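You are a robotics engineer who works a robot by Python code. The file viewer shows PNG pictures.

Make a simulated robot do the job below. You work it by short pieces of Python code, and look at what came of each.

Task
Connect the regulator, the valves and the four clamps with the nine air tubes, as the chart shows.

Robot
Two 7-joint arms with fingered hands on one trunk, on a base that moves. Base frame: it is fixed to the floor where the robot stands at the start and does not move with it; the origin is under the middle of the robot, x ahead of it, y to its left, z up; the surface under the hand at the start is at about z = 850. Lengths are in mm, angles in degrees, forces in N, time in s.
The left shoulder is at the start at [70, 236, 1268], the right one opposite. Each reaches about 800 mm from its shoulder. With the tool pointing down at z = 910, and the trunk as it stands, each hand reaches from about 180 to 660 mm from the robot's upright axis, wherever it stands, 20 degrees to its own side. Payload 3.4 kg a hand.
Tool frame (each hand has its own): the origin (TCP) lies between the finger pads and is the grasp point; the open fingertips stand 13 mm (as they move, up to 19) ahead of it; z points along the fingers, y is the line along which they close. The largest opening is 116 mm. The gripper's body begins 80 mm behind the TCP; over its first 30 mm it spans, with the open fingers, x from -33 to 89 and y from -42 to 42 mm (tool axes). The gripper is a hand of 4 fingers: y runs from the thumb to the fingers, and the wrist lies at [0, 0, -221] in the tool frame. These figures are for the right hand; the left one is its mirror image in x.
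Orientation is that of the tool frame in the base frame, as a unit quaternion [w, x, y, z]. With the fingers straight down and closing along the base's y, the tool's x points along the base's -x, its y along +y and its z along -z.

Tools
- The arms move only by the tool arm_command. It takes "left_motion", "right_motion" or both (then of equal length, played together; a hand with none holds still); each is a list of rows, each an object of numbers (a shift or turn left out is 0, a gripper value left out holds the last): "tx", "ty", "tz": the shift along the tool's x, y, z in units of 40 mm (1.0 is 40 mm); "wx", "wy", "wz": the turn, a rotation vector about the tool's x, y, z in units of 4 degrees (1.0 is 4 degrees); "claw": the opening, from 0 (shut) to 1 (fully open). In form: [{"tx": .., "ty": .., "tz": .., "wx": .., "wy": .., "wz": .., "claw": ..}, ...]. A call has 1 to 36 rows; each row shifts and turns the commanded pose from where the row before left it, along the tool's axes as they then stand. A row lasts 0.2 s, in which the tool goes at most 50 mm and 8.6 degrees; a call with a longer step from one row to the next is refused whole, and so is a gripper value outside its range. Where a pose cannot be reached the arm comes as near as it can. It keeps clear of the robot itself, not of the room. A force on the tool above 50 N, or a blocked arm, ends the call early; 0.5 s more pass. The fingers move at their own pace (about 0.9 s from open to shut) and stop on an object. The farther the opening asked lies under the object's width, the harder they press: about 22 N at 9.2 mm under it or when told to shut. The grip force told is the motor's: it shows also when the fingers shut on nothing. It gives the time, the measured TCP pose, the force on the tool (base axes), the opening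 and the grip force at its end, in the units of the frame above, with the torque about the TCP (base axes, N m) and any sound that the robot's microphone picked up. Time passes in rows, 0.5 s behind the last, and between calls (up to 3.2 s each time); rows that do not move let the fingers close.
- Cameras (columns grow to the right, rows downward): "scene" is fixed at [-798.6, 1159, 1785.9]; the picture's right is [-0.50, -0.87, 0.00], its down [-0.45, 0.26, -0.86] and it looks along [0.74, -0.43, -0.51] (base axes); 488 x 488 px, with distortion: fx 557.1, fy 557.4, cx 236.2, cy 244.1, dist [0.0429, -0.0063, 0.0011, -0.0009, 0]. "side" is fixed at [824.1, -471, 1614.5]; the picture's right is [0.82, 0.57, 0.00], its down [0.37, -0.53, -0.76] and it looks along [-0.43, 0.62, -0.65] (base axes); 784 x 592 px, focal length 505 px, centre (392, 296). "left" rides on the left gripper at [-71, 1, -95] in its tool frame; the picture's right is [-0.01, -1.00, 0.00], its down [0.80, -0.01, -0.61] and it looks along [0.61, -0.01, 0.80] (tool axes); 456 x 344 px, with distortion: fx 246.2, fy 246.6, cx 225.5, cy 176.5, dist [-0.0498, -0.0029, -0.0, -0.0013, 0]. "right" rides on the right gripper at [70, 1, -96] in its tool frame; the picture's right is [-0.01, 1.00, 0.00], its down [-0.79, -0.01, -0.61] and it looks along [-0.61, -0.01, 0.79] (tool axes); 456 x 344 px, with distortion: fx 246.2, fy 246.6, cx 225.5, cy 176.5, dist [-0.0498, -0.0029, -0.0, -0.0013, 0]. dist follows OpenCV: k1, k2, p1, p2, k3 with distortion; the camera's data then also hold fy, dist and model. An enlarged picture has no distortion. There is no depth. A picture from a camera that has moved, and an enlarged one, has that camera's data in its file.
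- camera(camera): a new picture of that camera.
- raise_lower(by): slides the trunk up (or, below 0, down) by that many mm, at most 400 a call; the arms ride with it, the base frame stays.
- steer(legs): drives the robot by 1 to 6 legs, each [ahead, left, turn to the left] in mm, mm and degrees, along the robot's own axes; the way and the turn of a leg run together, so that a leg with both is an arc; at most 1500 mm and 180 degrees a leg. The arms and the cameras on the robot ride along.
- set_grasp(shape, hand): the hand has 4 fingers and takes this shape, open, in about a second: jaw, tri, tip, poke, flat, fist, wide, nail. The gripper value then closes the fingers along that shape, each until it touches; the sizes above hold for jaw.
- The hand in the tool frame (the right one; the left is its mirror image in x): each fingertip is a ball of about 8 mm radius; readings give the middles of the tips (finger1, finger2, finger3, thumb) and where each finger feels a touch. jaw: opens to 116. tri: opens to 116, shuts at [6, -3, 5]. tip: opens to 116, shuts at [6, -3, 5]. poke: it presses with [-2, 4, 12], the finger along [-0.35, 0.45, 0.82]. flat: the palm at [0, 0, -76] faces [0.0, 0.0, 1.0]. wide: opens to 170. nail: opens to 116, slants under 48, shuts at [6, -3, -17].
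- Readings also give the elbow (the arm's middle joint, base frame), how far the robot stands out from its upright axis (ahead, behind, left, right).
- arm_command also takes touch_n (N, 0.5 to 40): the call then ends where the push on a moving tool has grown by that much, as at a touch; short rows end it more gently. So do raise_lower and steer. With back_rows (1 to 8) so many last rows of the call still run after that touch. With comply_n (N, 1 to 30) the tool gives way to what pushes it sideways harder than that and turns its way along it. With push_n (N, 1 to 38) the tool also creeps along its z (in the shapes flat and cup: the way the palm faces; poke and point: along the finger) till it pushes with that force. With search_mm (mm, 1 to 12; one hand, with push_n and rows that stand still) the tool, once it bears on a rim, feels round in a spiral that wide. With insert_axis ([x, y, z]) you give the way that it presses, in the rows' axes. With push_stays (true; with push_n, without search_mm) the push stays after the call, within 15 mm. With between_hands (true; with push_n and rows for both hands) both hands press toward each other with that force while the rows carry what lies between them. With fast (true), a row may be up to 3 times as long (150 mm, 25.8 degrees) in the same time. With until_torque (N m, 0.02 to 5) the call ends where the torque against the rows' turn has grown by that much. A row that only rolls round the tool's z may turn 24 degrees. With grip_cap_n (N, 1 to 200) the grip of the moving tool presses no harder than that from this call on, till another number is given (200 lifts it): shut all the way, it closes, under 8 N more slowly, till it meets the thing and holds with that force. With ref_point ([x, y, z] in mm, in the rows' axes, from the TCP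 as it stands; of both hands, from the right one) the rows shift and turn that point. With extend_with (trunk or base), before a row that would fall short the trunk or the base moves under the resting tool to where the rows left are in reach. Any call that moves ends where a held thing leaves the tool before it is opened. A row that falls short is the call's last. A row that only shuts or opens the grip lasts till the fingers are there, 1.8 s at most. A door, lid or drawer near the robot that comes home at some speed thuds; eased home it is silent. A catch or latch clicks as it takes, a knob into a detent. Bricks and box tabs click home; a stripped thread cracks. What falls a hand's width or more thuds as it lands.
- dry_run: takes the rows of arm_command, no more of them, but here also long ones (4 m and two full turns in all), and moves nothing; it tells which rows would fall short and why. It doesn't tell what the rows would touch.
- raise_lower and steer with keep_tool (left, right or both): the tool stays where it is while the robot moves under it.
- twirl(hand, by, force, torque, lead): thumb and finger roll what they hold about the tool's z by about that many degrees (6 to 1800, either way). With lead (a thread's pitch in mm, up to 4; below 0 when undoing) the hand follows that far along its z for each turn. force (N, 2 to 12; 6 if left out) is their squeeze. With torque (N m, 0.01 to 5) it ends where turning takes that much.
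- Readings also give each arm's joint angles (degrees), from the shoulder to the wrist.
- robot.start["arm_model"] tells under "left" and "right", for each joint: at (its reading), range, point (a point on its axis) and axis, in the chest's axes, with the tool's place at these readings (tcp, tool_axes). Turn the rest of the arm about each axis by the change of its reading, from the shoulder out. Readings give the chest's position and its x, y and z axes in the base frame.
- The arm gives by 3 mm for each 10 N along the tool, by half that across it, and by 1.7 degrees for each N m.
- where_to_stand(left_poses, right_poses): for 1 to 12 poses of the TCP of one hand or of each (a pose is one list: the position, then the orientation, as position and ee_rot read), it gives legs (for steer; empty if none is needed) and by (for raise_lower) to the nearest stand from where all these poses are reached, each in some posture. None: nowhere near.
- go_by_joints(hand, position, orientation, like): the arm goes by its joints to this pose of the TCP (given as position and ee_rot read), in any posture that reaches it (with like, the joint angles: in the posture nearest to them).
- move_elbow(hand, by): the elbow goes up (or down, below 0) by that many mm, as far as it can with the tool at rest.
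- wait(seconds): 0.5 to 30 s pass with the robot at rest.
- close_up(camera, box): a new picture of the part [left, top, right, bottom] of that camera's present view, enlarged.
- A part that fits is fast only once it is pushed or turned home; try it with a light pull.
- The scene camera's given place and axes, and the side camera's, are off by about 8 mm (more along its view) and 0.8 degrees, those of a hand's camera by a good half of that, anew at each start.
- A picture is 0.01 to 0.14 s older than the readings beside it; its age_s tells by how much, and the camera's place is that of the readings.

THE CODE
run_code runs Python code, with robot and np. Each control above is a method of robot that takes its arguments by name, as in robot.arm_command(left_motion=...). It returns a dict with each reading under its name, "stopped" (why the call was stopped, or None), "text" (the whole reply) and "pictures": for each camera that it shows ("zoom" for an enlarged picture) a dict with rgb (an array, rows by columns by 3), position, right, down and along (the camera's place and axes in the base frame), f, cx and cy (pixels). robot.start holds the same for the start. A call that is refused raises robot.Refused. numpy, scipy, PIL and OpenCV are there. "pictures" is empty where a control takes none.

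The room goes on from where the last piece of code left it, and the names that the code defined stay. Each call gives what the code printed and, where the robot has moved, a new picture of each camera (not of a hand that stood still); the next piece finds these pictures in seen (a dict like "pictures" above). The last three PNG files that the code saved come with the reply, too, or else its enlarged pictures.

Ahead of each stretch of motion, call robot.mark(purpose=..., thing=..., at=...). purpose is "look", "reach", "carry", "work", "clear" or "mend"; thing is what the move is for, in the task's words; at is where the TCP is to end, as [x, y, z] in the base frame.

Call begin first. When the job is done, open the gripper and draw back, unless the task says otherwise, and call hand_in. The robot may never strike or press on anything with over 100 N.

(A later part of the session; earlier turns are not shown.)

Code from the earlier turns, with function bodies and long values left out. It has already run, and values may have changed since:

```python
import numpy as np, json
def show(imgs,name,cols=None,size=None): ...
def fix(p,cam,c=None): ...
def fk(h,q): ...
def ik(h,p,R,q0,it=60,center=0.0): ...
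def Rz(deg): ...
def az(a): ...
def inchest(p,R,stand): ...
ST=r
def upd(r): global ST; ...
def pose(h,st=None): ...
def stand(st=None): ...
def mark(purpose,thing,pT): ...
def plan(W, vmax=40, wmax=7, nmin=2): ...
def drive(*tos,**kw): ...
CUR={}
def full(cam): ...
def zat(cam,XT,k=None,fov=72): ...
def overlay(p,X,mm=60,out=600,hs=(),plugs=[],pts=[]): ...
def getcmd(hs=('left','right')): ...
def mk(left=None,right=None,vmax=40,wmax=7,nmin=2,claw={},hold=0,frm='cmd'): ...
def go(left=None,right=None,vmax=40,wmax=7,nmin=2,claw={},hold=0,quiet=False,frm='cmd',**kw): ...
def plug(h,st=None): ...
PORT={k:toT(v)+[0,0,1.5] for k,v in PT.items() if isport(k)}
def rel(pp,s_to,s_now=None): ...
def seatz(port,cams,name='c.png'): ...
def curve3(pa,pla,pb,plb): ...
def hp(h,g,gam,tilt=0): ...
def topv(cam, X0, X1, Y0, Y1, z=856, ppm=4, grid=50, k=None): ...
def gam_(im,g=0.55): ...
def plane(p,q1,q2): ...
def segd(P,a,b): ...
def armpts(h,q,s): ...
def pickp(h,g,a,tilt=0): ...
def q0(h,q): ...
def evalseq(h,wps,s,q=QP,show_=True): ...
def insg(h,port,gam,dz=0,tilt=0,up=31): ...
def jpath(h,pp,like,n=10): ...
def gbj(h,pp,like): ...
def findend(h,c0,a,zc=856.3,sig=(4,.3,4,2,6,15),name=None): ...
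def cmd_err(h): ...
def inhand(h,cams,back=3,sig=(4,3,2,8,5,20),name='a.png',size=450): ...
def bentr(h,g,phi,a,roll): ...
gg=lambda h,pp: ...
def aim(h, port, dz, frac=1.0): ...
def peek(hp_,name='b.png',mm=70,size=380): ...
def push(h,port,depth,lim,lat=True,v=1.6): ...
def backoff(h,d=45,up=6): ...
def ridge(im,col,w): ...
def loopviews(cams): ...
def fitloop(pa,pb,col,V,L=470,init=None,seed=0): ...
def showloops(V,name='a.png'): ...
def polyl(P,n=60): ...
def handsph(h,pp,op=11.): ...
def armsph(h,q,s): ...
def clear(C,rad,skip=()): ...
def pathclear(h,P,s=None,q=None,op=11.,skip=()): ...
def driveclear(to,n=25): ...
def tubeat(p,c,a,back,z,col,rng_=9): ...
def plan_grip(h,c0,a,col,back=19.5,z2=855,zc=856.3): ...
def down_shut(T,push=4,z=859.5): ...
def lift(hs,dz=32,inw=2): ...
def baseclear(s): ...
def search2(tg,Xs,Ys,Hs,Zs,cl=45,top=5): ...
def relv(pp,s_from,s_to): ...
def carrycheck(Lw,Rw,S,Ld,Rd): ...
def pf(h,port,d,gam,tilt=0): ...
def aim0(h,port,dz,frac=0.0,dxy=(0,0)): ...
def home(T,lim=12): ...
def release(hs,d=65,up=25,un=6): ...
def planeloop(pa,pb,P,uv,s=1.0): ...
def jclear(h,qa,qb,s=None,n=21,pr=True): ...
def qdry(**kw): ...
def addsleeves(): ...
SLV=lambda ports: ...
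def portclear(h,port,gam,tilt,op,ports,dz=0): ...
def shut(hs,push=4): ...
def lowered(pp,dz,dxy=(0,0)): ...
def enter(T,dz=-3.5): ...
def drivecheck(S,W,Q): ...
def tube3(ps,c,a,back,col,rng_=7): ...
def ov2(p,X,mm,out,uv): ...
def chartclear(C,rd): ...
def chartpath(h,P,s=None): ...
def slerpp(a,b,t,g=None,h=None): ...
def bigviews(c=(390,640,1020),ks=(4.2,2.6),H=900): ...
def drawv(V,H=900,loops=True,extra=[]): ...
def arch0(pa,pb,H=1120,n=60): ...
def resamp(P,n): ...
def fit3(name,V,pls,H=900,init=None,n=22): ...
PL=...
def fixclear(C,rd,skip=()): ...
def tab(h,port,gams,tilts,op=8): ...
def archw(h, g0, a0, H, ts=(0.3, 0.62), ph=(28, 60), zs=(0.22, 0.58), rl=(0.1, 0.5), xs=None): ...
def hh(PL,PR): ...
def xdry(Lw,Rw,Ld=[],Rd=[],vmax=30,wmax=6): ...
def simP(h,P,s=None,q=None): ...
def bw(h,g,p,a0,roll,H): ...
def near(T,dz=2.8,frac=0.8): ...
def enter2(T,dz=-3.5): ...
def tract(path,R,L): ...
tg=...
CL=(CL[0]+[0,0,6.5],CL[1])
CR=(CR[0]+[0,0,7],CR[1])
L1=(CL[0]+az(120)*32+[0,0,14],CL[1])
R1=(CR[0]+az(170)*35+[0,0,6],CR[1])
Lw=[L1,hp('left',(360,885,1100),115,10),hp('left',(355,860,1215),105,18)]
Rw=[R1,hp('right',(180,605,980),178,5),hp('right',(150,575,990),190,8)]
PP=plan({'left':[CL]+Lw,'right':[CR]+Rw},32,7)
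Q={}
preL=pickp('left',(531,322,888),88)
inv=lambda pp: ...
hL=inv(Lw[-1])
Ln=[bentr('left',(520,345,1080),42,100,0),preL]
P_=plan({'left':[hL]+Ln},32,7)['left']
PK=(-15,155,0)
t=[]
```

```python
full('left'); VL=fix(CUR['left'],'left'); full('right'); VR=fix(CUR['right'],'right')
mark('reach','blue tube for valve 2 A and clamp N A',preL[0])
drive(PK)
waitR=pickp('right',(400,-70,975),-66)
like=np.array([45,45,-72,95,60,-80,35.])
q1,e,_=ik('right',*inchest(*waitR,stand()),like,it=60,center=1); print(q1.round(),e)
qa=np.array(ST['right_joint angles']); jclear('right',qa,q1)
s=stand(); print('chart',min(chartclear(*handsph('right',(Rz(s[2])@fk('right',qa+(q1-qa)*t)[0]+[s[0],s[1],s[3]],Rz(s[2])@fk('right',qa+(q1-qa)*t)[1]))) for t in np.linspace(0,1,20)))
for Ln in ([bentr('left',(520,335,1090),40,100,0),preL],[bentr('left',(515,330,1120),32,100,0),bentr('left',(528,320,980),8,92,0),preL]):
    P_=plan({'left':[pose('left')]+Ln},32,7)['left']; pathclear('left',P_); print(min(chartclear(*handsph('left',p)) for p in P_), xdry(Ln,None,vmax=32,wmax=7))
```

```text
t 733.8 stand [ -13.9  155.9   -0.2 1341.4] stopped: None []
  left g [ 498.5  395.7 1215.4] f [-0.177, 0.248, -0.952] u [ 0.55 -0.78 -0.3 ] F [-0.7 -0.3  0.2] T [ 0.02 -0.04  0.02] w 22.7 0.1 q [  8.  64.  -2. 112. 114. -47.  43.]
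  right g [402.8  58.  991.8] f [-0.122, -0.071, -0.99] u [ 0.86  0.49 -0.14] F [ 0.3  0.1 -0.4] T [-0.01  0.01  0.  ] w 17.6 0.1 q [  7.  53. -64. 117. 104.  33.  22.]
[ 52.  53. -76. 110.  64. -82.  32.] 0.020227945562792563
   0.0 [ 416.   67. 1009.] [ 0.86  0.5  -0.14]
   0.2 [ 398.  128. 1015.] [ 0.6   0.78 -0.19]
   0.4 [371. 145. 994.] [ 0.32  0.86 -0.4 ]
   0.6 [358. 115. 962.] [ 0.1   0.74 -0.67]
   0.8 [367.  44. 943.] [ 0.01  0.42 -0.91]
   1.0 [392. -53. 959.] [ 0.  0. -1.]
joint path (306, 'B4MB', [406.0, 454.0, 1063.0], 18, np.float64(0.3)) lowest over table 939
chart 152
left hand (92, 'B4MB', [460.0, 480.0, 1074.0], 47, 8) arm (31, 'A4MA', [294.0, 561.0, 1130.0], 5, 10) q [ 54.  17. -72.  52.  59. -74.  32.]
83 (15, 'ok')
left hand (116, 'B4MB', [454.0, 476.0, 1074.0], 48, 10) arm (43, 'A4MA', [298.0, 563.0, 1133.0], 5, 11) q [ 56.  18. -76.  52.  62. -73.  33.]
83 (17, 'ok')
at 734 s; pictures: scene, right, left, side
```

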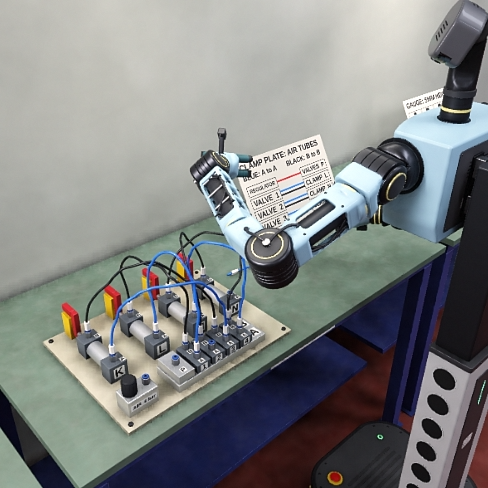

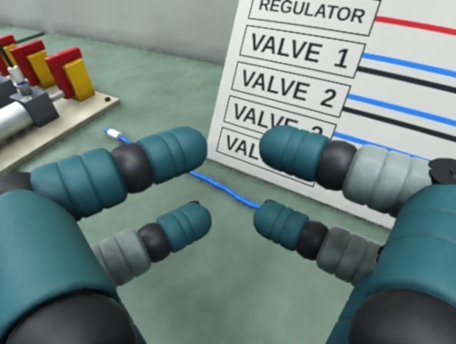

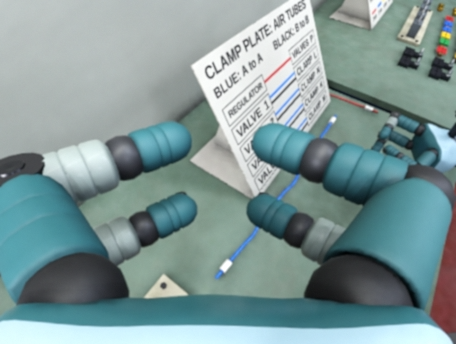

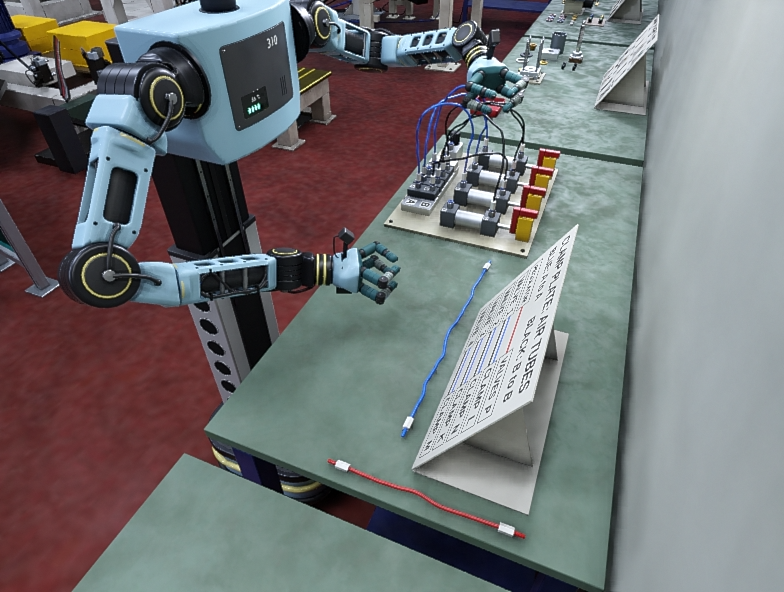

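```python
r=go(left=Ln,vmax=32,wmax=7)
gL,aL,t1=plan_grip('left',(531,340),88,'blue',z2=853.5)
show([t1],'c.png')
```

```text
t 737.8 stand [ -13.9  156.    -0.2 1341.3] stopped: None []
  left g [529.7 322.  887.3] f [0.038, 0.999, 0.003] u [-0.  0. -1.] F [0.2 0.9 0. ] T [-0.02  0.02 -0.01] w 22.7 0.0 q [ 52.  18. -69.  55.  57. -76.  33.]
left sleeve [532.1 339.6 856.3] az 85.7 fz 0.02
  grip [530.6 320.1 856.3] [527.3 282.3 853.5] az 85.0 0.97
at 738 s; pictures: scene, left, side, c.png
```

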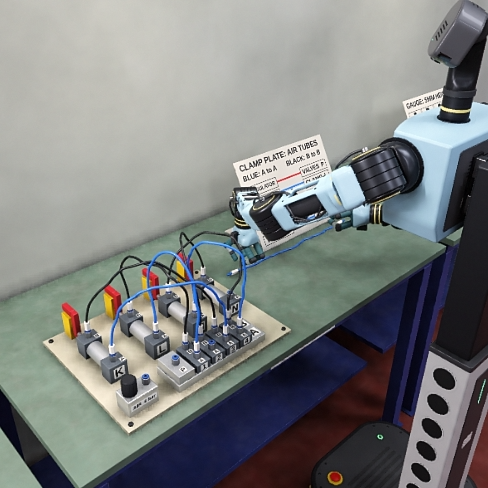

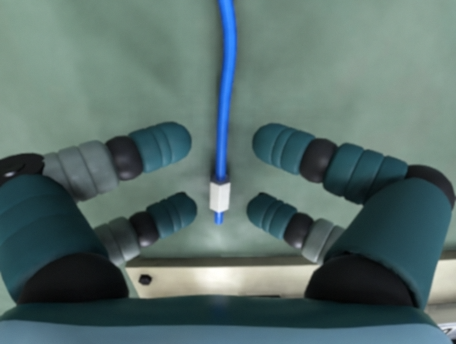

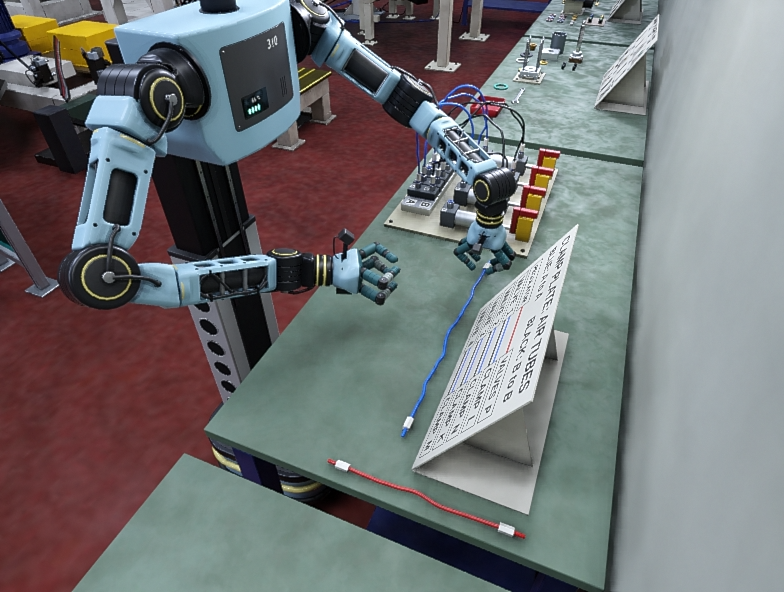

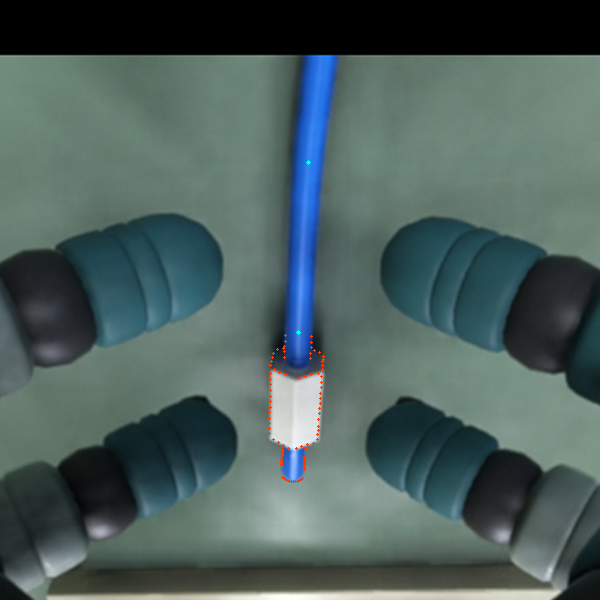

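```python
mark('reach','blue tube for valve 2 A and clamp N A',pickp('left',[gL[0],gL[1],857],aL)[0])
down_shut({'left':(gL,aL)})
Lw=[pickp('left',(420,332,900),100),pickp('left',(268,392,915),115)]
mark('carry','blue tube, drawn clear of the chart',Lw[-1][0])
lift(['left'],inw=0)
full('scene'); t=inhand('left',('left','scene'),back=20,name='a.png',size=400,sig=(2,3,2,10,6,25))
P_=plan({'left':[pose('left')]+Lw},20,5)['left']; pathclear('left',P_,op=0); print(xdry(Lw,None,vmax=20,wmax=5), min(fixclear(*handsph('left',p)) for p in P_))
```

```text
t 741.6 stand [ -13.9  156.    -0.2 1341.3] stopped: None ['left_touch: [-, [17.7, 3.0, -10.4], -, -]']
  left g [531.1 318.2 857.8] f [0.088, 0.996, -0.001] u [-0. -0. -1.] F [0.1 0.1 3.4] T [ 0.   -0.03  0.  ] w 0.1 22.3 q [ 51.  14. -70.  46.  56. -71.  26.]
t 743.8 stand [ -13.9  156.    -0.2 1341.3] stopped: None []
  left g [531.5 319.  887.4] f [0.088, 0.996, 0.0] u [-0.  0. -1.] F [ 0.3  0.1 -0.5] T [ 0.01 -0.01  0.  ] w 0.1 22.1 q [ 52.  18. -69.  55.  56. -76.  30.]
left in hand [array([ 40.48,  -1.02, -14.9 ]), array([ 1.  , -0.  ,  0.04])]
left hand (89, 'B4MB', [351.0, 485.0, 1031.0], 39, 15) arm (22, 'A4MA', [283.0, 555.0, 1119.0], 5, 5) q [ 29.  64. -73. 126.  47. -74.  89.]
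(16, 'ok') (75, 'NA', 32)
at 745 s; pictures: scene, left, side, a.png
```

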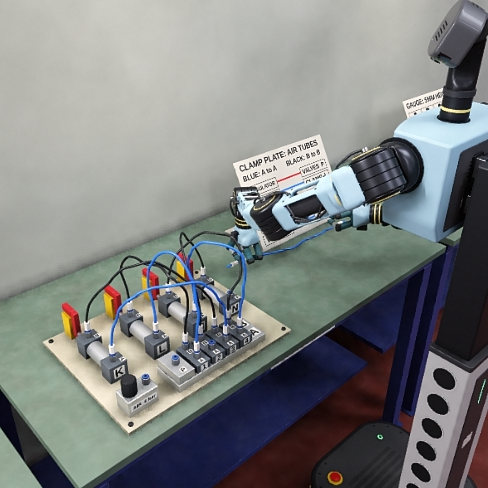

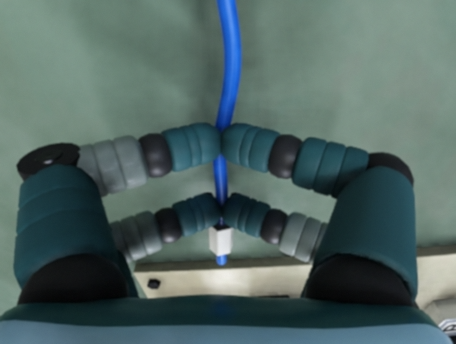

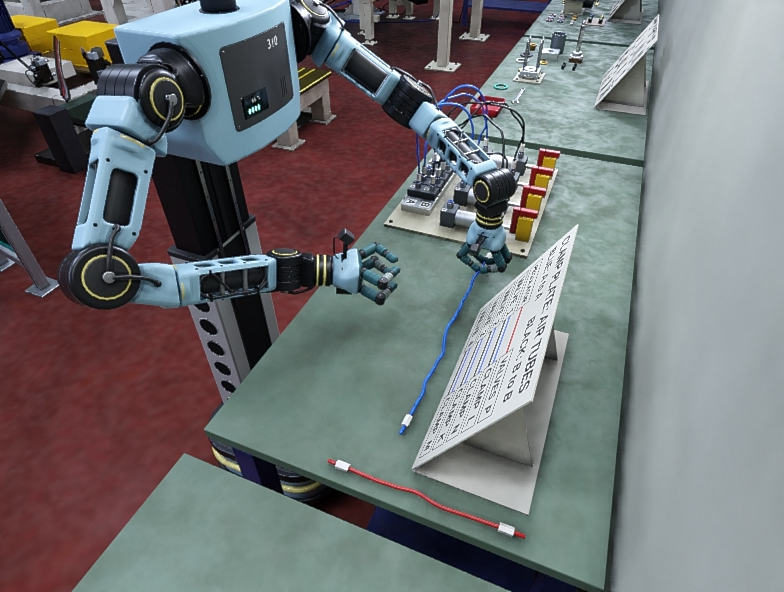

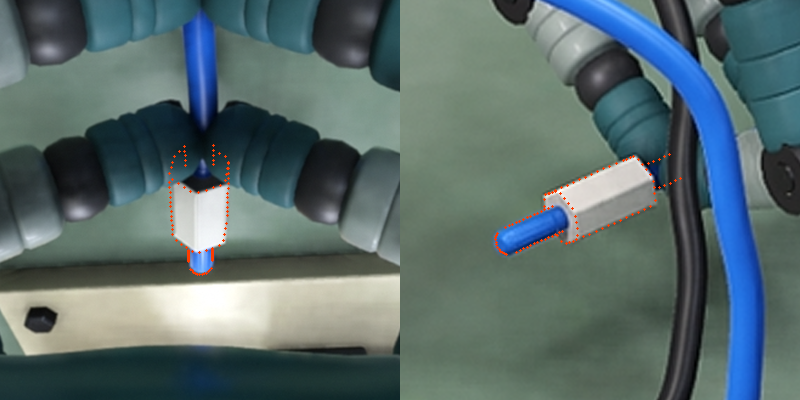

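```python
Lw=[pickp('left',(400,305,908),102),pickp('left',(262,382,920),116)]
P_=plan({'left':[pose('left')]+Lw},20,5)['left']; pathclear('left',P_,op=0); x=xdry(Lw,None,vmax=20,wmax=5); print(x)
a=min(clear(*armsph('left',q,stand()))[0] for q in simP('left',P_))
if x[1]=='ok' and a>25:
    r=go(left=Lw,vmax=20,wmax=5)
    full('side'); show([topv('side',300,620,-200,200,856,2.5,50)],'a.png')
```

```text
left hand (99, 'B4MB', [351.0, 485.0, 1031.0], 39, 17) arm (22, 'A4MA', [283.0, 555.0, 1119.0], 5, 6) q [ 31.  64. -75. 128.  46. -76.  93.]
(17, 'ok')
at 745 s; pictures: scene, side
```

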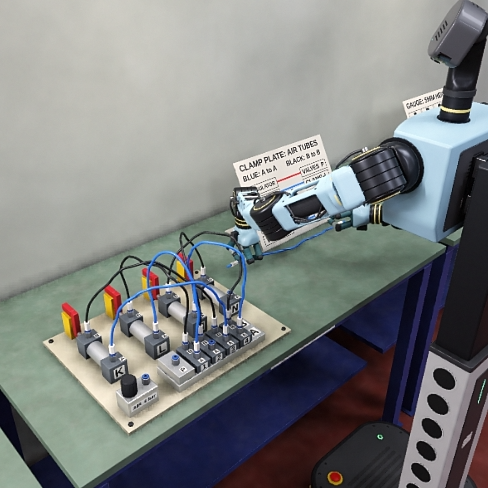

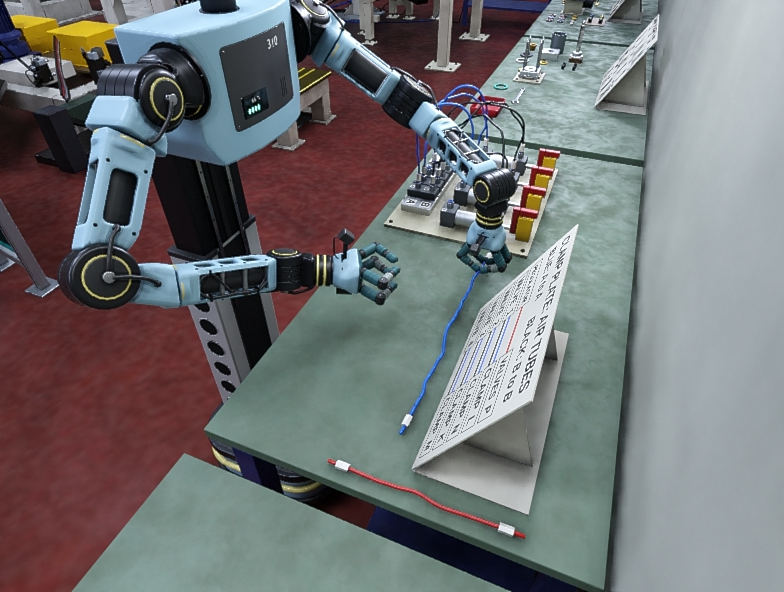

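```python
Lw=[pickp('left',(425,310,938),100),pickp('left',(262,382,925),116)]
P_=plan({'left':[pose('left')]+Lw},20,5)['left']; pathclear('left',P_,op=0); x=xdry(Lw,None,vmax=20,wmax=5); print(x)
a=min(clear(*armsph('left',q,stand()))[0] for q in simP('left',P_))
if x[1]=='ok' and a>24:
    r=go(left=Lw,vmax=20,wmax=5)
    full('side'); show([topv('side',300,620,-200,200,856,2.5,50)],'a.png')
```

```text
left hand (98, 'B4MB', [357.0, 481.0, 1035.0], 39, 16) arm (24, 'A4MA', [287.0, 556.0, 1123.0], 5, 6) q [ 33.  64. -77. 129.  47. -76.  93.]
(17, 'ok')
at 745 s; pictures: scene, side
```

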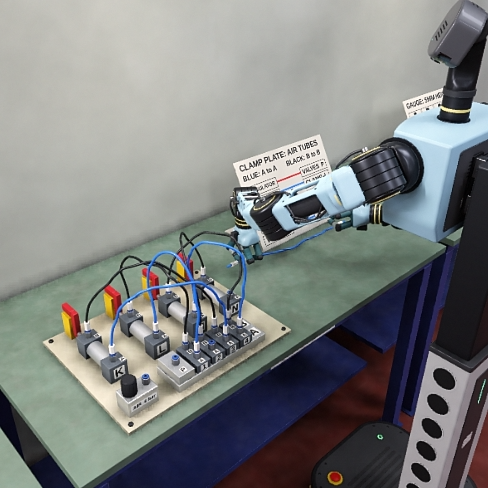

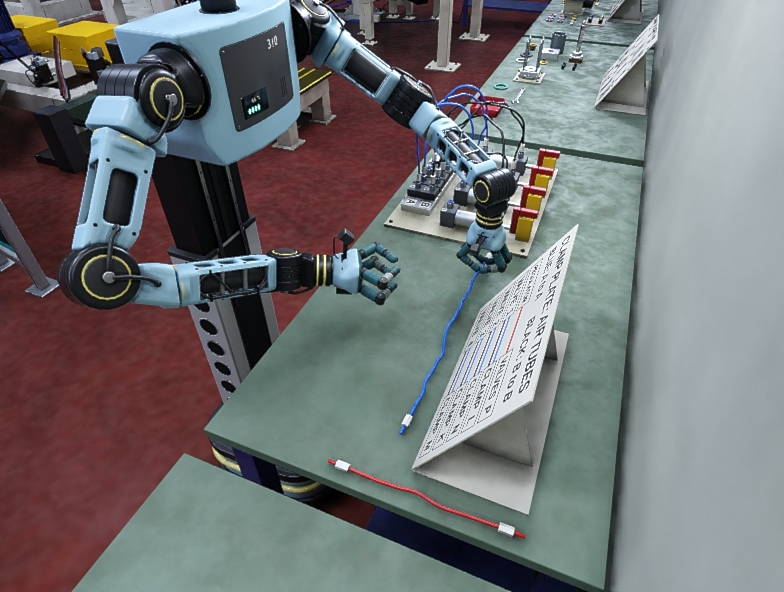

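```python
Lw=[pickp('left',(410,312,915),101),pickp('left',(262,382,922),116)]
r=go(left=Lw,vmax=20,wmax=5)
full('side'); show([topv('side',300,620,-200,200,856,2.5,50)],'a.png')
```

```text
t 748.5 stand [ -13.9  156.    -0.2 1341.4] stopped: None []
  left g [261.1 381.9 922.2] f [-0.439, 0.899, -0.001] u [-0. -0. -1.] F [ 1.2 -0.3 -1.1] T [-0.01 -0.03  0.02] w 0.1 15.0 q [ 24.  64. -67. 129.  45. -78.  91.]
at 749 s; pictures: scene, left, side, a.png
```

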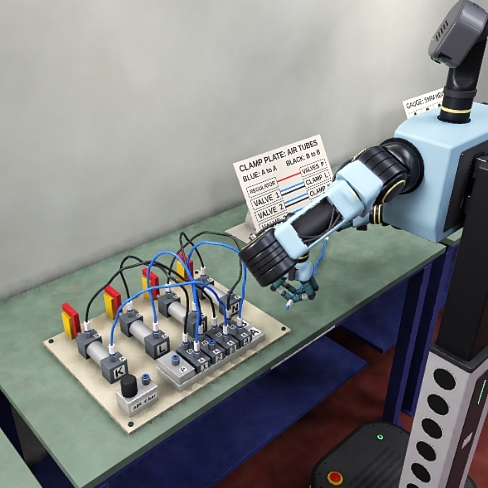

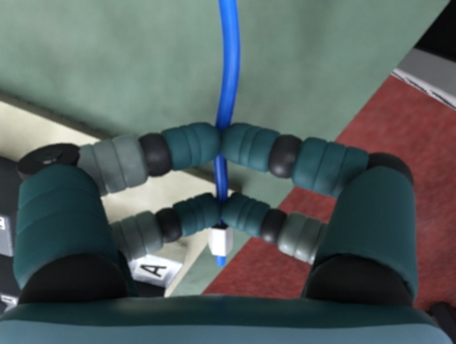

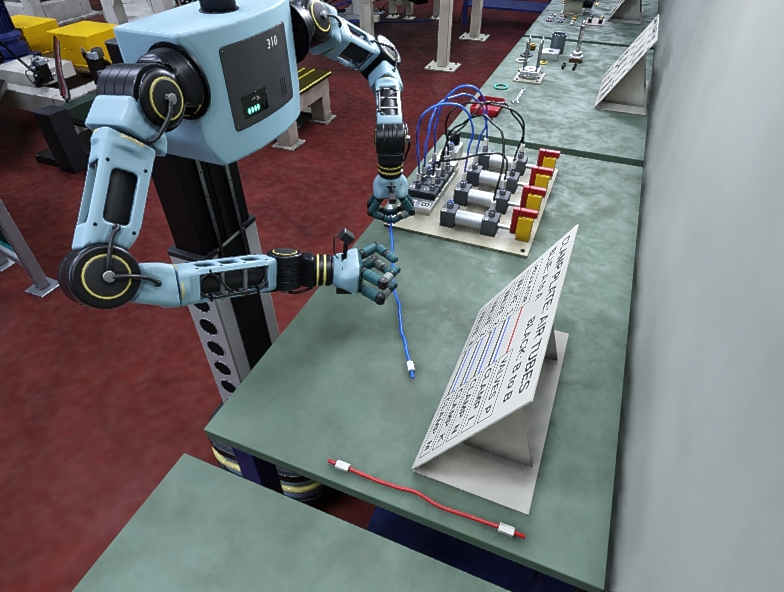

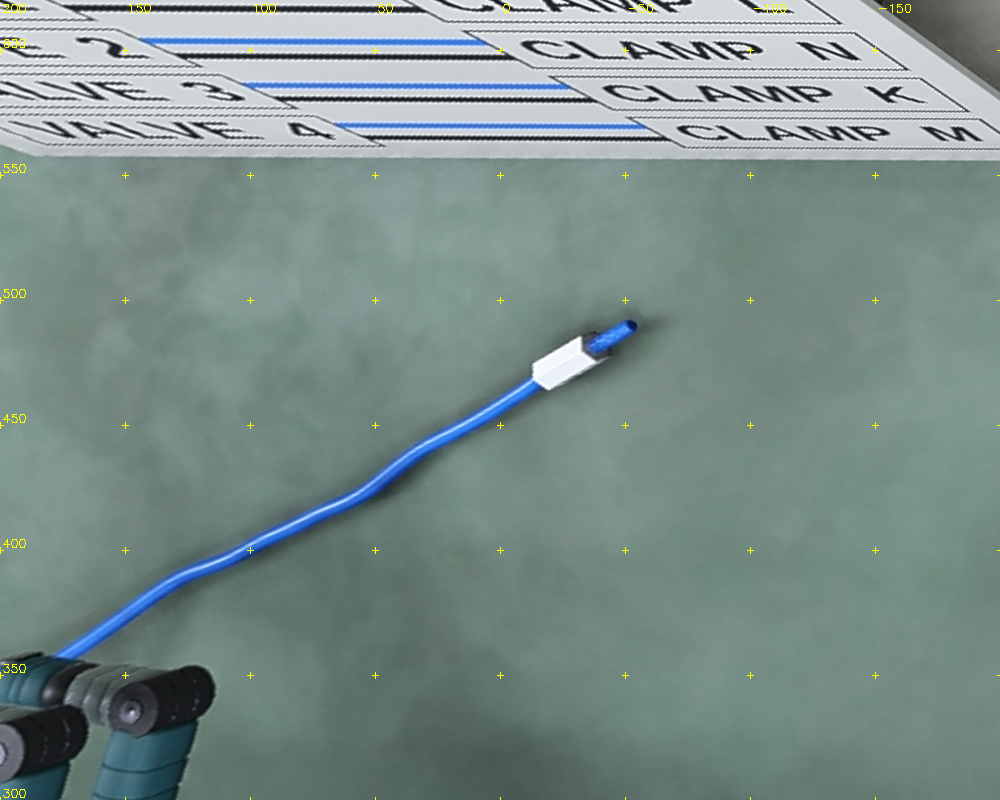

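```python
midR=pickp('right',(458,-10,945),-58); preR=pickp('right',(467,-13,888),-58)
q1,e,_=ik('right',*inchest(*midR,stand()),like,it=60,center=1); print(q1.round(),e)
qa=np.array(ST['right_joint angles']); jclear('right',qa,q1)
s=stand(); PPj=[(Rz(s[2])@fk('right',qa+(q1-qa)*t)[0]+[s[0],s[1],s[3]],Rz(s[2])@fk('right',qa+(q1-qa)*t)[1]) for t in np.linspace(0,1,20)]
cc_=min(chartclear(*handsph('right',p)) for p in PPj); h_=hh([pose('left')]*20,PPj); zl=min((handsph('right',p)[0][:,2]-handsph('right',p)[1]).min() for p in PPj); print(cc_,h_,zl)
if cc_>40 and h_>40 and zl>895:
    mark('reach','blue tube, far end',preR[0])
    gbj('right',midR,q1)
    go(right=[preR],vmax=25,claw={'right':0.2})
    gR,aR,t2=plan_grip('right',(478,-30),-58,'blue',z2=853.5)
    show([t2],'c.png')
```

```text
[ 55.  36. -78.  90.  62. -81.  22.] 0.017257480718441114
   0.0 [ 417.   67. 1009.] [ 0.86  0.5  -0.14]
   0.2 [ 409.  135. 1002.] [ 0.61  0.76 -0.2 ]
   0.4 [394. 164. 972.] [ 0.34  0.85 -0.4 ]
   0.6 [391. 148. 934.] [ 0.12  0.74 -0.67]
   0.8 [411.  90. 912.] [ 0.02  0.43 -0.9 ]
   1.0 [448.   6. 929.] [ 0.  0. -1.]
joint path (291, 'B4MB', [406.0, 454.0, 1063.0], 18, np.float64(0.35)) lowest over table 908
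91 124 907.8709035797115
t 751.3 stand [ -13.9  156.    -0.2 1341.3] stopped: None []
  right g [458.5 -10.7 945.8] f [0.527, -0.85, -0.004] u [-0.  0. -1.] F [-1.1  0.1  0.2] T [-0.01  0.    0.01] w 17.6 0.0 q [ 54.  36. -76.  91.  61. -82.  22.]
t 752.8 stand [ -13.9  156.    -0.2 1341.3] stopped: None []
  right g [466.5 -13.4 887. ] f [0.527, -0.85, -0.003] u [-0.  0. -1.] F [0.5 0.3 0.3] T [-0.02  0.02 -0.03] w 23.2 0.0 q [ 50.  31. -78.  80.  58. -75.  17.]
right sleeve [478.4 -29.2 856.4] az -59.8 fz 0.02
  grip [468.6 -12.4 856.4] [449.   20.2 853.5] az 301.0 0.97
at 753 s; pictures: scene, right, side, c.png
```

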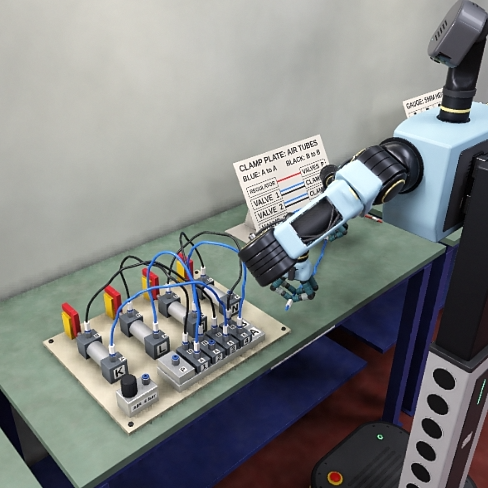

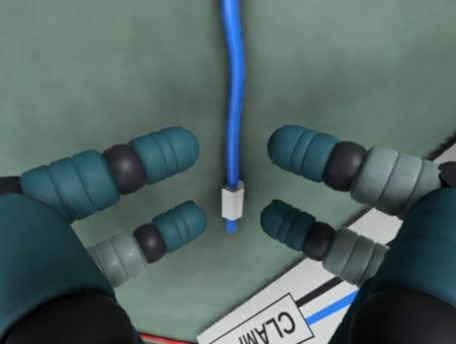

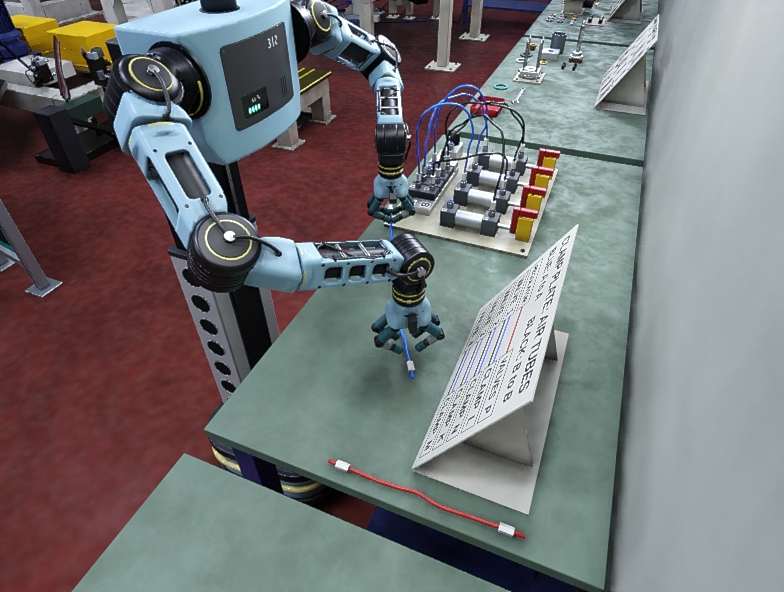

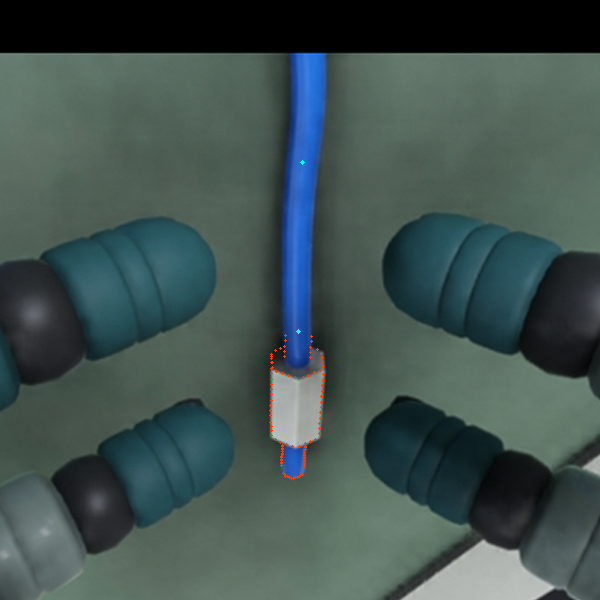

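```python
down_shut({'right':(gR-az(aR)*0.5,aR)})
mark('carry','blue tube to valve 2 A and clamp N A',pose('right')[0]+[0,0,32])
lift(['right'])
full('side')
t=inhand('right',('right','side'),back=20,name='c.png',size=400,sig=(2,3,2,10,6,25))
V=bigviews(); drawv(V)
```

```text
t 757.8 stand [ -13.9  156.    -0.2 1340.8] stopped: None ['right_touch: [-, [-19.8, 4.3, -12.4], [-18.8, -3.7, -11.2], -]']
  right g [468.2 -10.3 855.6] f [0.518, -0.855, -0.0] u [ 0.  0. -1.] F [-0.2 -0.1  3. ] T [-0.03 -0.03  0.01] w 0.0 22.2 q [ 48.  28. -79.  73.  56. -71.  16.]
t 759.6 stand [ -13.9  156.    -0.2 1341.1] stopped: None ['right_touch: [-, [-23.7, 3.4, -14.9], -, -]']
  right g [467.4 -10.7 887.3] f [0.514, -0.858, 0.001] u [-0. -0. -1.] F [ 0.3 -0.4 -1.1] T [0.   0.   0.01] w 0.0 10.3 q [ 50.  30. -77.  80.  57. -76.  18.]
right in hand [array([-39.15,   0.12, -15.62]), array([-1.  ,  0.02,  0.06])]
side scale 1.5202702702702702 (900, 1192, 3)
scene scale 1.8442622950819672 (900, 900, 3)
at 763 s; pictures: scene, right, side, c.png, a.png, b.png
```

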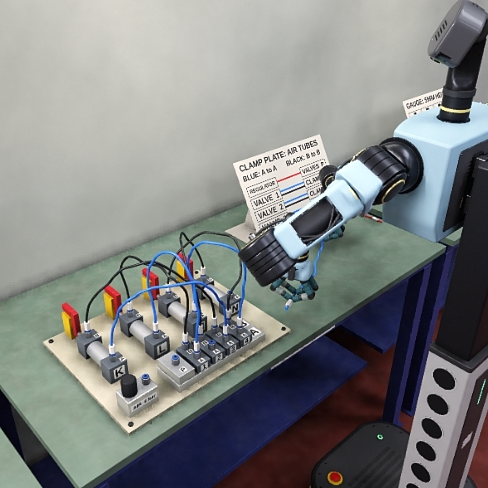

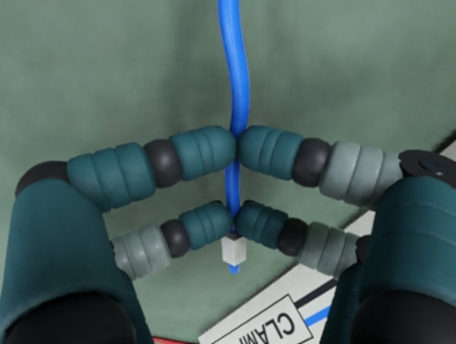

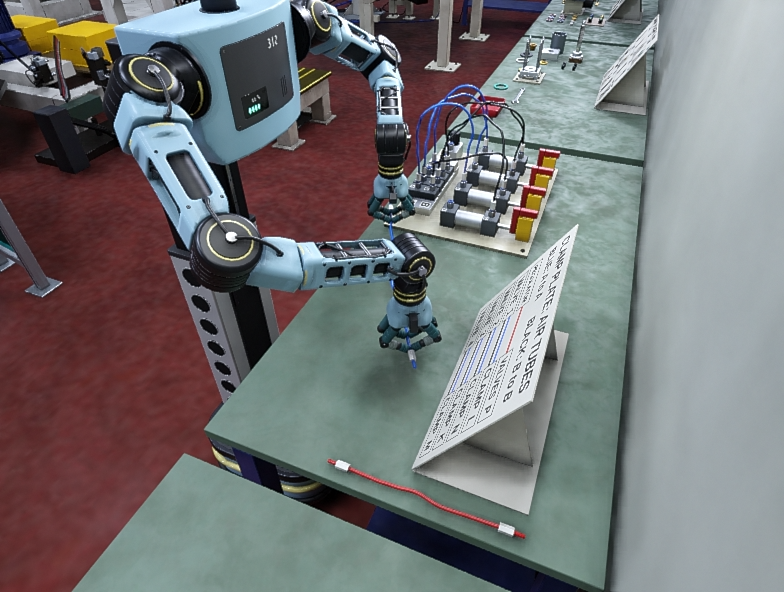

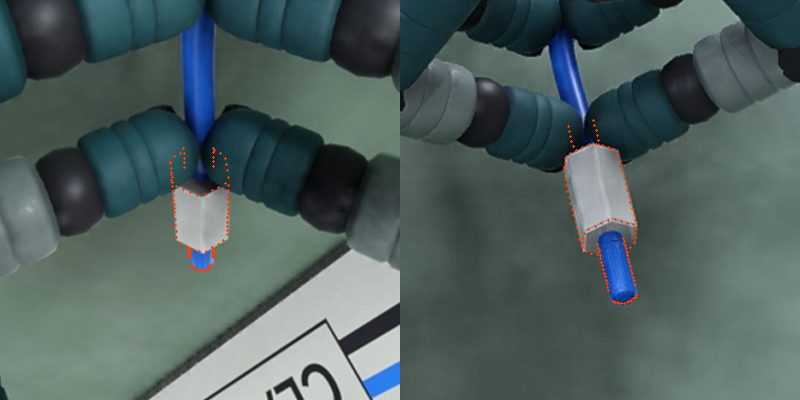

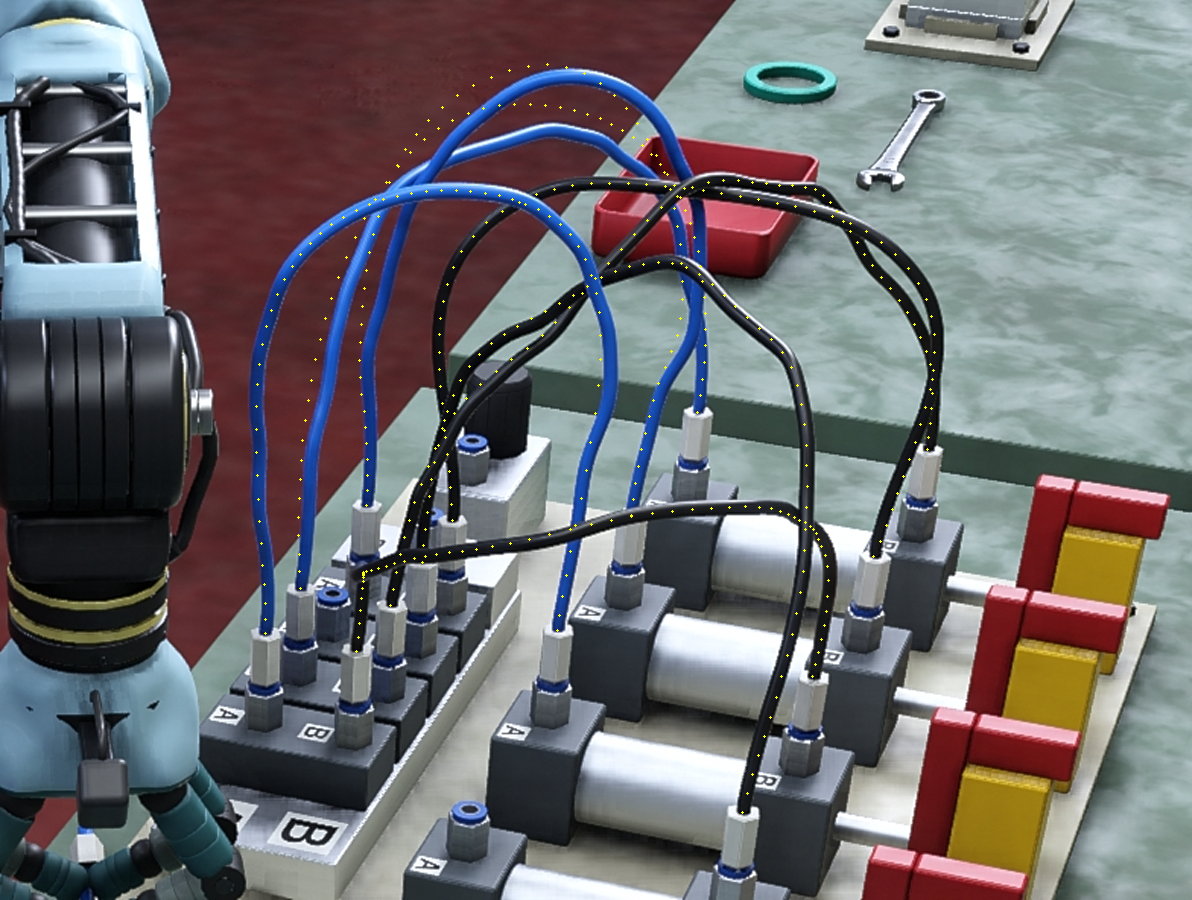

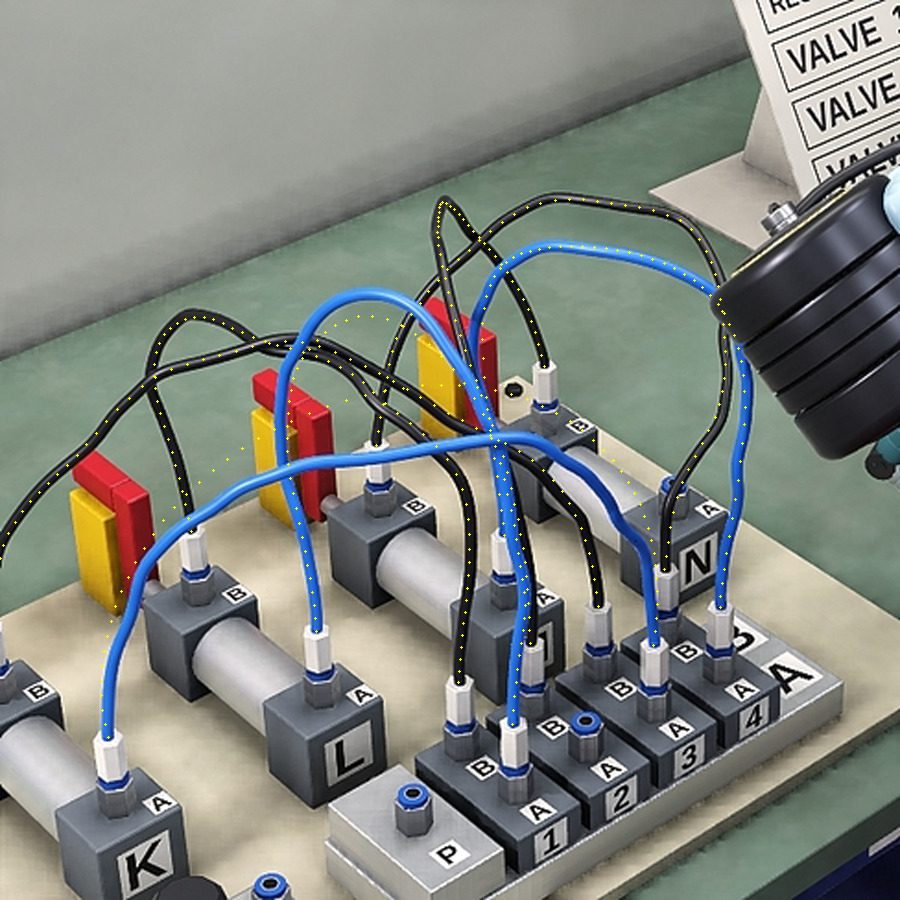

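```python
PL['A3KA']=([(302,585),(307,500),(312,440),(330,370),(345,290),(370,225),(400,185),(450,158),(510,138),(555,129),(605,143),(650,175),(678,215),(690,290),(700,350),(699,408)],
[(654,643),(650,580),(635,530),(605,490),(565,455),(520,438),(460,442),(380,455),(300,468),(230,495),(175,530),(140,580),(120,640),(109,700),(108,737)])
PL['A1LA']=([(367,503),(371,440),(368,360),(385,290),(405,215),(440,155),(490,108),(560,76),(615,85),(660,125),(688,175),(700,240),(693,330),(660,390),(643,460),(632,505)],
[(513,724),(517,670),(525,620),(516,540),(500,460),(480,395),(450,340),(410,305),(365,292),(325,305),(293,350),(280,420),(294,500),(312,580),(317,630)])
for k in ('A1LA','A3KA'): fit3(k,V,PL[k])
tab('left','A2',(176,180,184),(-5,0,5))
tab('right','NA',(265,280,295),(-8,0))
HL=hp('left',(238,652,1205),180); HR=hp('right',(405,405,1190),283)
out=search2([('left',insg('left','A2',180)),('right',insg('right','NA',283)),('left',HL),('right',HR)],(-200,-160,-120),(260,330,400),(15,28,40),(1340,),top=6)
```

```text
A1LA len 472 cost 65 [[272, 693, 970], [272, 688, 1014], [277, 688, 1056], [289, 688, 1097], [313, 688, 1132], [350, 698, 1151], [385, 713, 1132], [404, 723, 1089], [406, 726, 1041], [394, 726, 996]]
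A3KA len 473 cost 40 [[271, 608, 972], [271, 617, 1017], [273, 637, 1056], [276, 666, 1090], [290, 702, 1104], [308, 743, 1105], [331, 781, 1098], [356, 810, 1077], [375, 829, 1041], [384, 840, 997]]
A2 176 (-5, (-1, 'A1', 30), (2, 'A1LA')) (0, (0, 'A1', 30), (0, 'A1LA')) (5, (1, 'A1', 30), (-4, 'A1LA'))
A2 180 (-5, (2, 'A3', 21), (4, 'A1LA')) (0, (2, 'A1', 29), (2, 'A1LA')) (5, (3, 'A1', 29), (-1, 'A1LA'))
A2 184 (-5, (-1, 'A3', 21), (2, 'A3KA')) (0, (0, 'A3', 21), (0, 'A3KA')) (5, (1, 'A3', 21), (-2, 'A3KA'))
NA 265 (-8, (46, 'NB', 14), (6, 'B4MB')) (0, (46, 'NB', 14), (2, 'B4MB'))
NA 280 (-8, (33, 'NB', 14), (10, 'B4MB')) (0, (34, 'NB', 14), (6, 'B4MB'))
NA 295 (-8, (29, 'NB', 14), (13, 'B4MB')) (0, (29, 'NB', 14), (10, 'B4MB'))
20 (-160, 260, 40, 1340) base 252 [([11, -1, -14, 65, 118, -30, -30], [-192, 525, 1077]), ([25, 19, -12, 43, 122, -71, -24], [203, 146, 1117]), ([71, 53, -90, 116, 144, 26, 21], [-251, 750, 1279]), ([11, 47, -1, 94, 130, -60, 15], [221, 11, 1160])]
20 (-120, 260, 40, 1340) base 212 [([3, 4, -15, 75, 118, -29, -27], [-193, 520, 1069]), ([15, 20, -13, 59, 123, -64, -20], [214, 115, 1097]), ([61, 61, -82, 124, 144, 24, 16], [-255, 745, 1268]), ([2, 48, 1, 105, 130, -54, 16], [243, -13, 1159])]
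13 (-120, 330, 40, 1340) base 212 [([-4, 0, -19, 82, 117, -24, -30], [-207, 549, 1066]), ([5, 27, -8, 67, 126, -68, -20], [201, 133, 1097]), ([59, 54, -84, 131, 151, 37, 4], [-226, 812, 1249]), ([-14, 51, 17, 107, 138, -60, 11], [215, 15, 1174])]
11 (-160, 330, 40, 1340) base 252 [([3, -5, -19, 73, 117, -24, -33], [-207, 554, 1070]), ([15, 26, -8, 54, 125, -74, -22], [190, 161, 1109]), ([63, 46, -85, 122, 153, 36, 4], [-228, 809, 1247]), ([-3, 50, 12, 97, 136, -66, 12], [198, 40, 1168])]
11 (-160, 330, 28, 1340) base 259 [([-7, -1, -9, 85, 119, -22, -33], [-210, 558, 1066]), ([36, 13, -20, 28, 120, -79, -28], [196, 189, 1139]), ([39, 61, -63, 133, 153, 38, -3], [-223, 819, 1229]), ([24, 41, -12, 86, 128, -69, 14], [192, 51, 1159])]
10 (-160, 400, 40, 1340) base 252 [([-5, -11, -21, 76, 117, -21, -41], [-214, 578, 1073]), ([7, 32, -3, 58, 129, -79, -22], [180, 188, 1112]), ([67, 36, -92, 126, 154, 50, 2], [-181, 869, 1246]), ([-11, 46, 28, 95, 134, -79, 14], [170, 99, 1156])]
at 763 s; pictures: none, as the robot has not moved
```

```python
gl,gr=plug('left')[0],plug('right')[0]
S=(-130,265,38)
HL=hp('left',(238,652,1205),180); HR=hp('right',(403,412,1190),283)
hl,hr=rel(HL,S),rel(HR,S); print(gg('left',hl),gg('right',hr))
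Ld=[hp('left',(236,652,1080),180),hp('left',(243,652,996),180),pf('left','A2',(0,0,9),180,-2)]
Rd=[hp('right',(403,415,1070),283),hp('right',(399,432,990),283),pf('right','NA',(0,0,9),283,-2)]
for nm,l1,l2,r1,r2 in (('1',(320,350,975),(420,290,1080),(468,-15,945),(478,-35,1060)),('2',(330,345,1000),(430,285,1110),(468,-15,960),(478,-35,1080))):
    Lw=[bw('left',l1,28,112,4,hl),bw('left',l2,62,104,22,hl),hl]; Rw=[bw('right',r1,28,-64,4,hr),bw('right',r2,62,-78,20,hr),hr]
    print(nm,xdry(Lw,Rw,[rel(p,S) for p in Ld],[rel(p,S) for p in Rd]))
    d=carrycheck(Lw,Rw,S,Ld,Rd)
    rows,P=mk(left=Lw,right=Rw,vmax=30,wmax=6); chartpath('right',P['right']); chartpath('left',P['left'])
    for h in P: Q=simP(h,P[h]); print(Q[::3,4:].round().astype(int).tolist())
```

```text
[ 514.63  232.4  1205.  ] [ 495.82  -58.24 1190.  ]
1 (20, 'ok')
25 rows; every row is in reach
left fingertips at the last pose, as now bent (base frame): [[480.0, 337.0, 1021.0], [480.0, 337.0, 983.0], [474.0, 324.0, 983.0], [474.0, 324.0, 1021.0]]
right fingertips at the last pose, as now bent (base frame): [[524.0, 125.0, 1022.0], [523.0, 125.0, 984.0], [507.0, 128.0, 984.0], [509.0, 129.0, 1022.0]]
spans [444, 432, 410, 386, 366, 348, 330, 312, 297, 292]
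left hand (70, 'B4MB', [385.0, 461.0, 1053.0], 39, 7) arm (58, 'A4MA', [281.0, 553.0, 1114.0], 9, 16) q [ 12.  36. -26. 124.  30. -23. 101.]
  drive (14, 'A4MA', [321.0, 578.0, 1141.0], 50, np.float64(0.79)) base 158
left hand (4, 'A1LA', [272.0, 688.0, 1019.0], 11, 12) arm (166, 'A1LA', [272.0, 688.0, 1011.0], 13, 12) q [ 17.  29. -49.  83.  33.  15.  90.]
right hand (373, 'B4MB', [406.0, 454.0, 1063.0], 46, 0) arm (405, 'B4MB', [413.0, 453.0, 1067.0], 13, 0) q [  9.  46.  -4. 101. 129. -55.  16.]
  drive (82, 'B4MB', [420.0, 455.0, 1069.0], 50, np.float64(1.0)) base 158
right hand (5, 'B4MB', [362.0, 476.0, 1039.0], 20, 13) arm (133, 'B4MB', [413.0, 453.0, 1067.0], 13, 13) q [ 16.  14.  -2.  63. 107. -70. -10.]
right chart hand 58 arm 159
left chart hand 208 arm 360
[[45, -78, 91], [49, -64, 87], [56, -44, 80], [57, -30, 81], [56, -18, 83], [43, -15, 97], [33, -22, 101]]
[[58, -75, 18], [71, -74, 11], [89, -74, 3], [102, -68, 2], [115, -63, 2], [126, -59, 4], [130, -56, 12]]
2 (20, 'ok')
24 rows; every row is in reach
left fingertips at the last pose, as now bent (base frame): [[480.0, 337.0, 1021.0], [480.0, 337.0, 983.0], [474.0, 324.0, 983.0], [474.0, 324.0, 1021.0]]
right fingertips at the last pose, as now bent (base frame): [[524.0, 125.0, 1022.0], [523.0, 125.0, 984.0], [507.0, 128.0, 984.0], [509.0, 128.0, 1022.0]]
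spans [444, 429, 403, 378, 358, 341, 324, 308, 296, 292]
left hand (72, 'B4MB', [399.0, 456.0, 1060.0], 33, 6) arm (58, 'A4MA', [283.0, 555.0, 1119.0], 9, 16) q [ 13.  37. -27. 124.  29. -23. 103.]
  drive (14, 'A4MA', [321.0, 578.0, 1141.0], 50, np.float64(0.79)) base 158
left hand (4, 'A1LA', [272.0, 688.0, 1019.0], 11, 12) arm (166, 'A1LA', [272.0, 688.0, 1011.0], 13, 12) q [ 16.  29. -49.  83.  32.  15.  91.]
right hand (373, 'B4MB', [406.0, 454.0, 1063.0], 46, 0) arm (405, 'B4MB', [413.0, 453.0, 1067.0], 13, 0) q [  9.  47.  -4. 101. 129. -55.  16.]
  drive (82, 'B4MB', [420.0, 455.0, 1069.0], 50, np.float64(1.0)) base 158
right hand (5, 'B4MB', [362.0, 476.0, 1039.0], 20, 13) arm (133, 'B4MB', [413.0, 453.0, 1067.0], 13, 13) q [ 16.  14.  -2.  63. 107. -69. -10.]
right chart hand 58 arm 165
left chart hand 208 arm 360
[[45, -78, 91], [51, -67, 87], [60, -49, 80], [63, -36, 80], [62, -24, 82], [47, -18, 96], [33, -22, 103]]
[[58, -75, 18], [71, -75, 12], [89, -75, 4], [102, -69, 5], [115, -64, 5], [126, -59, 6], [131, -55, 12]]
at 769 s; pictures: scene, side
```

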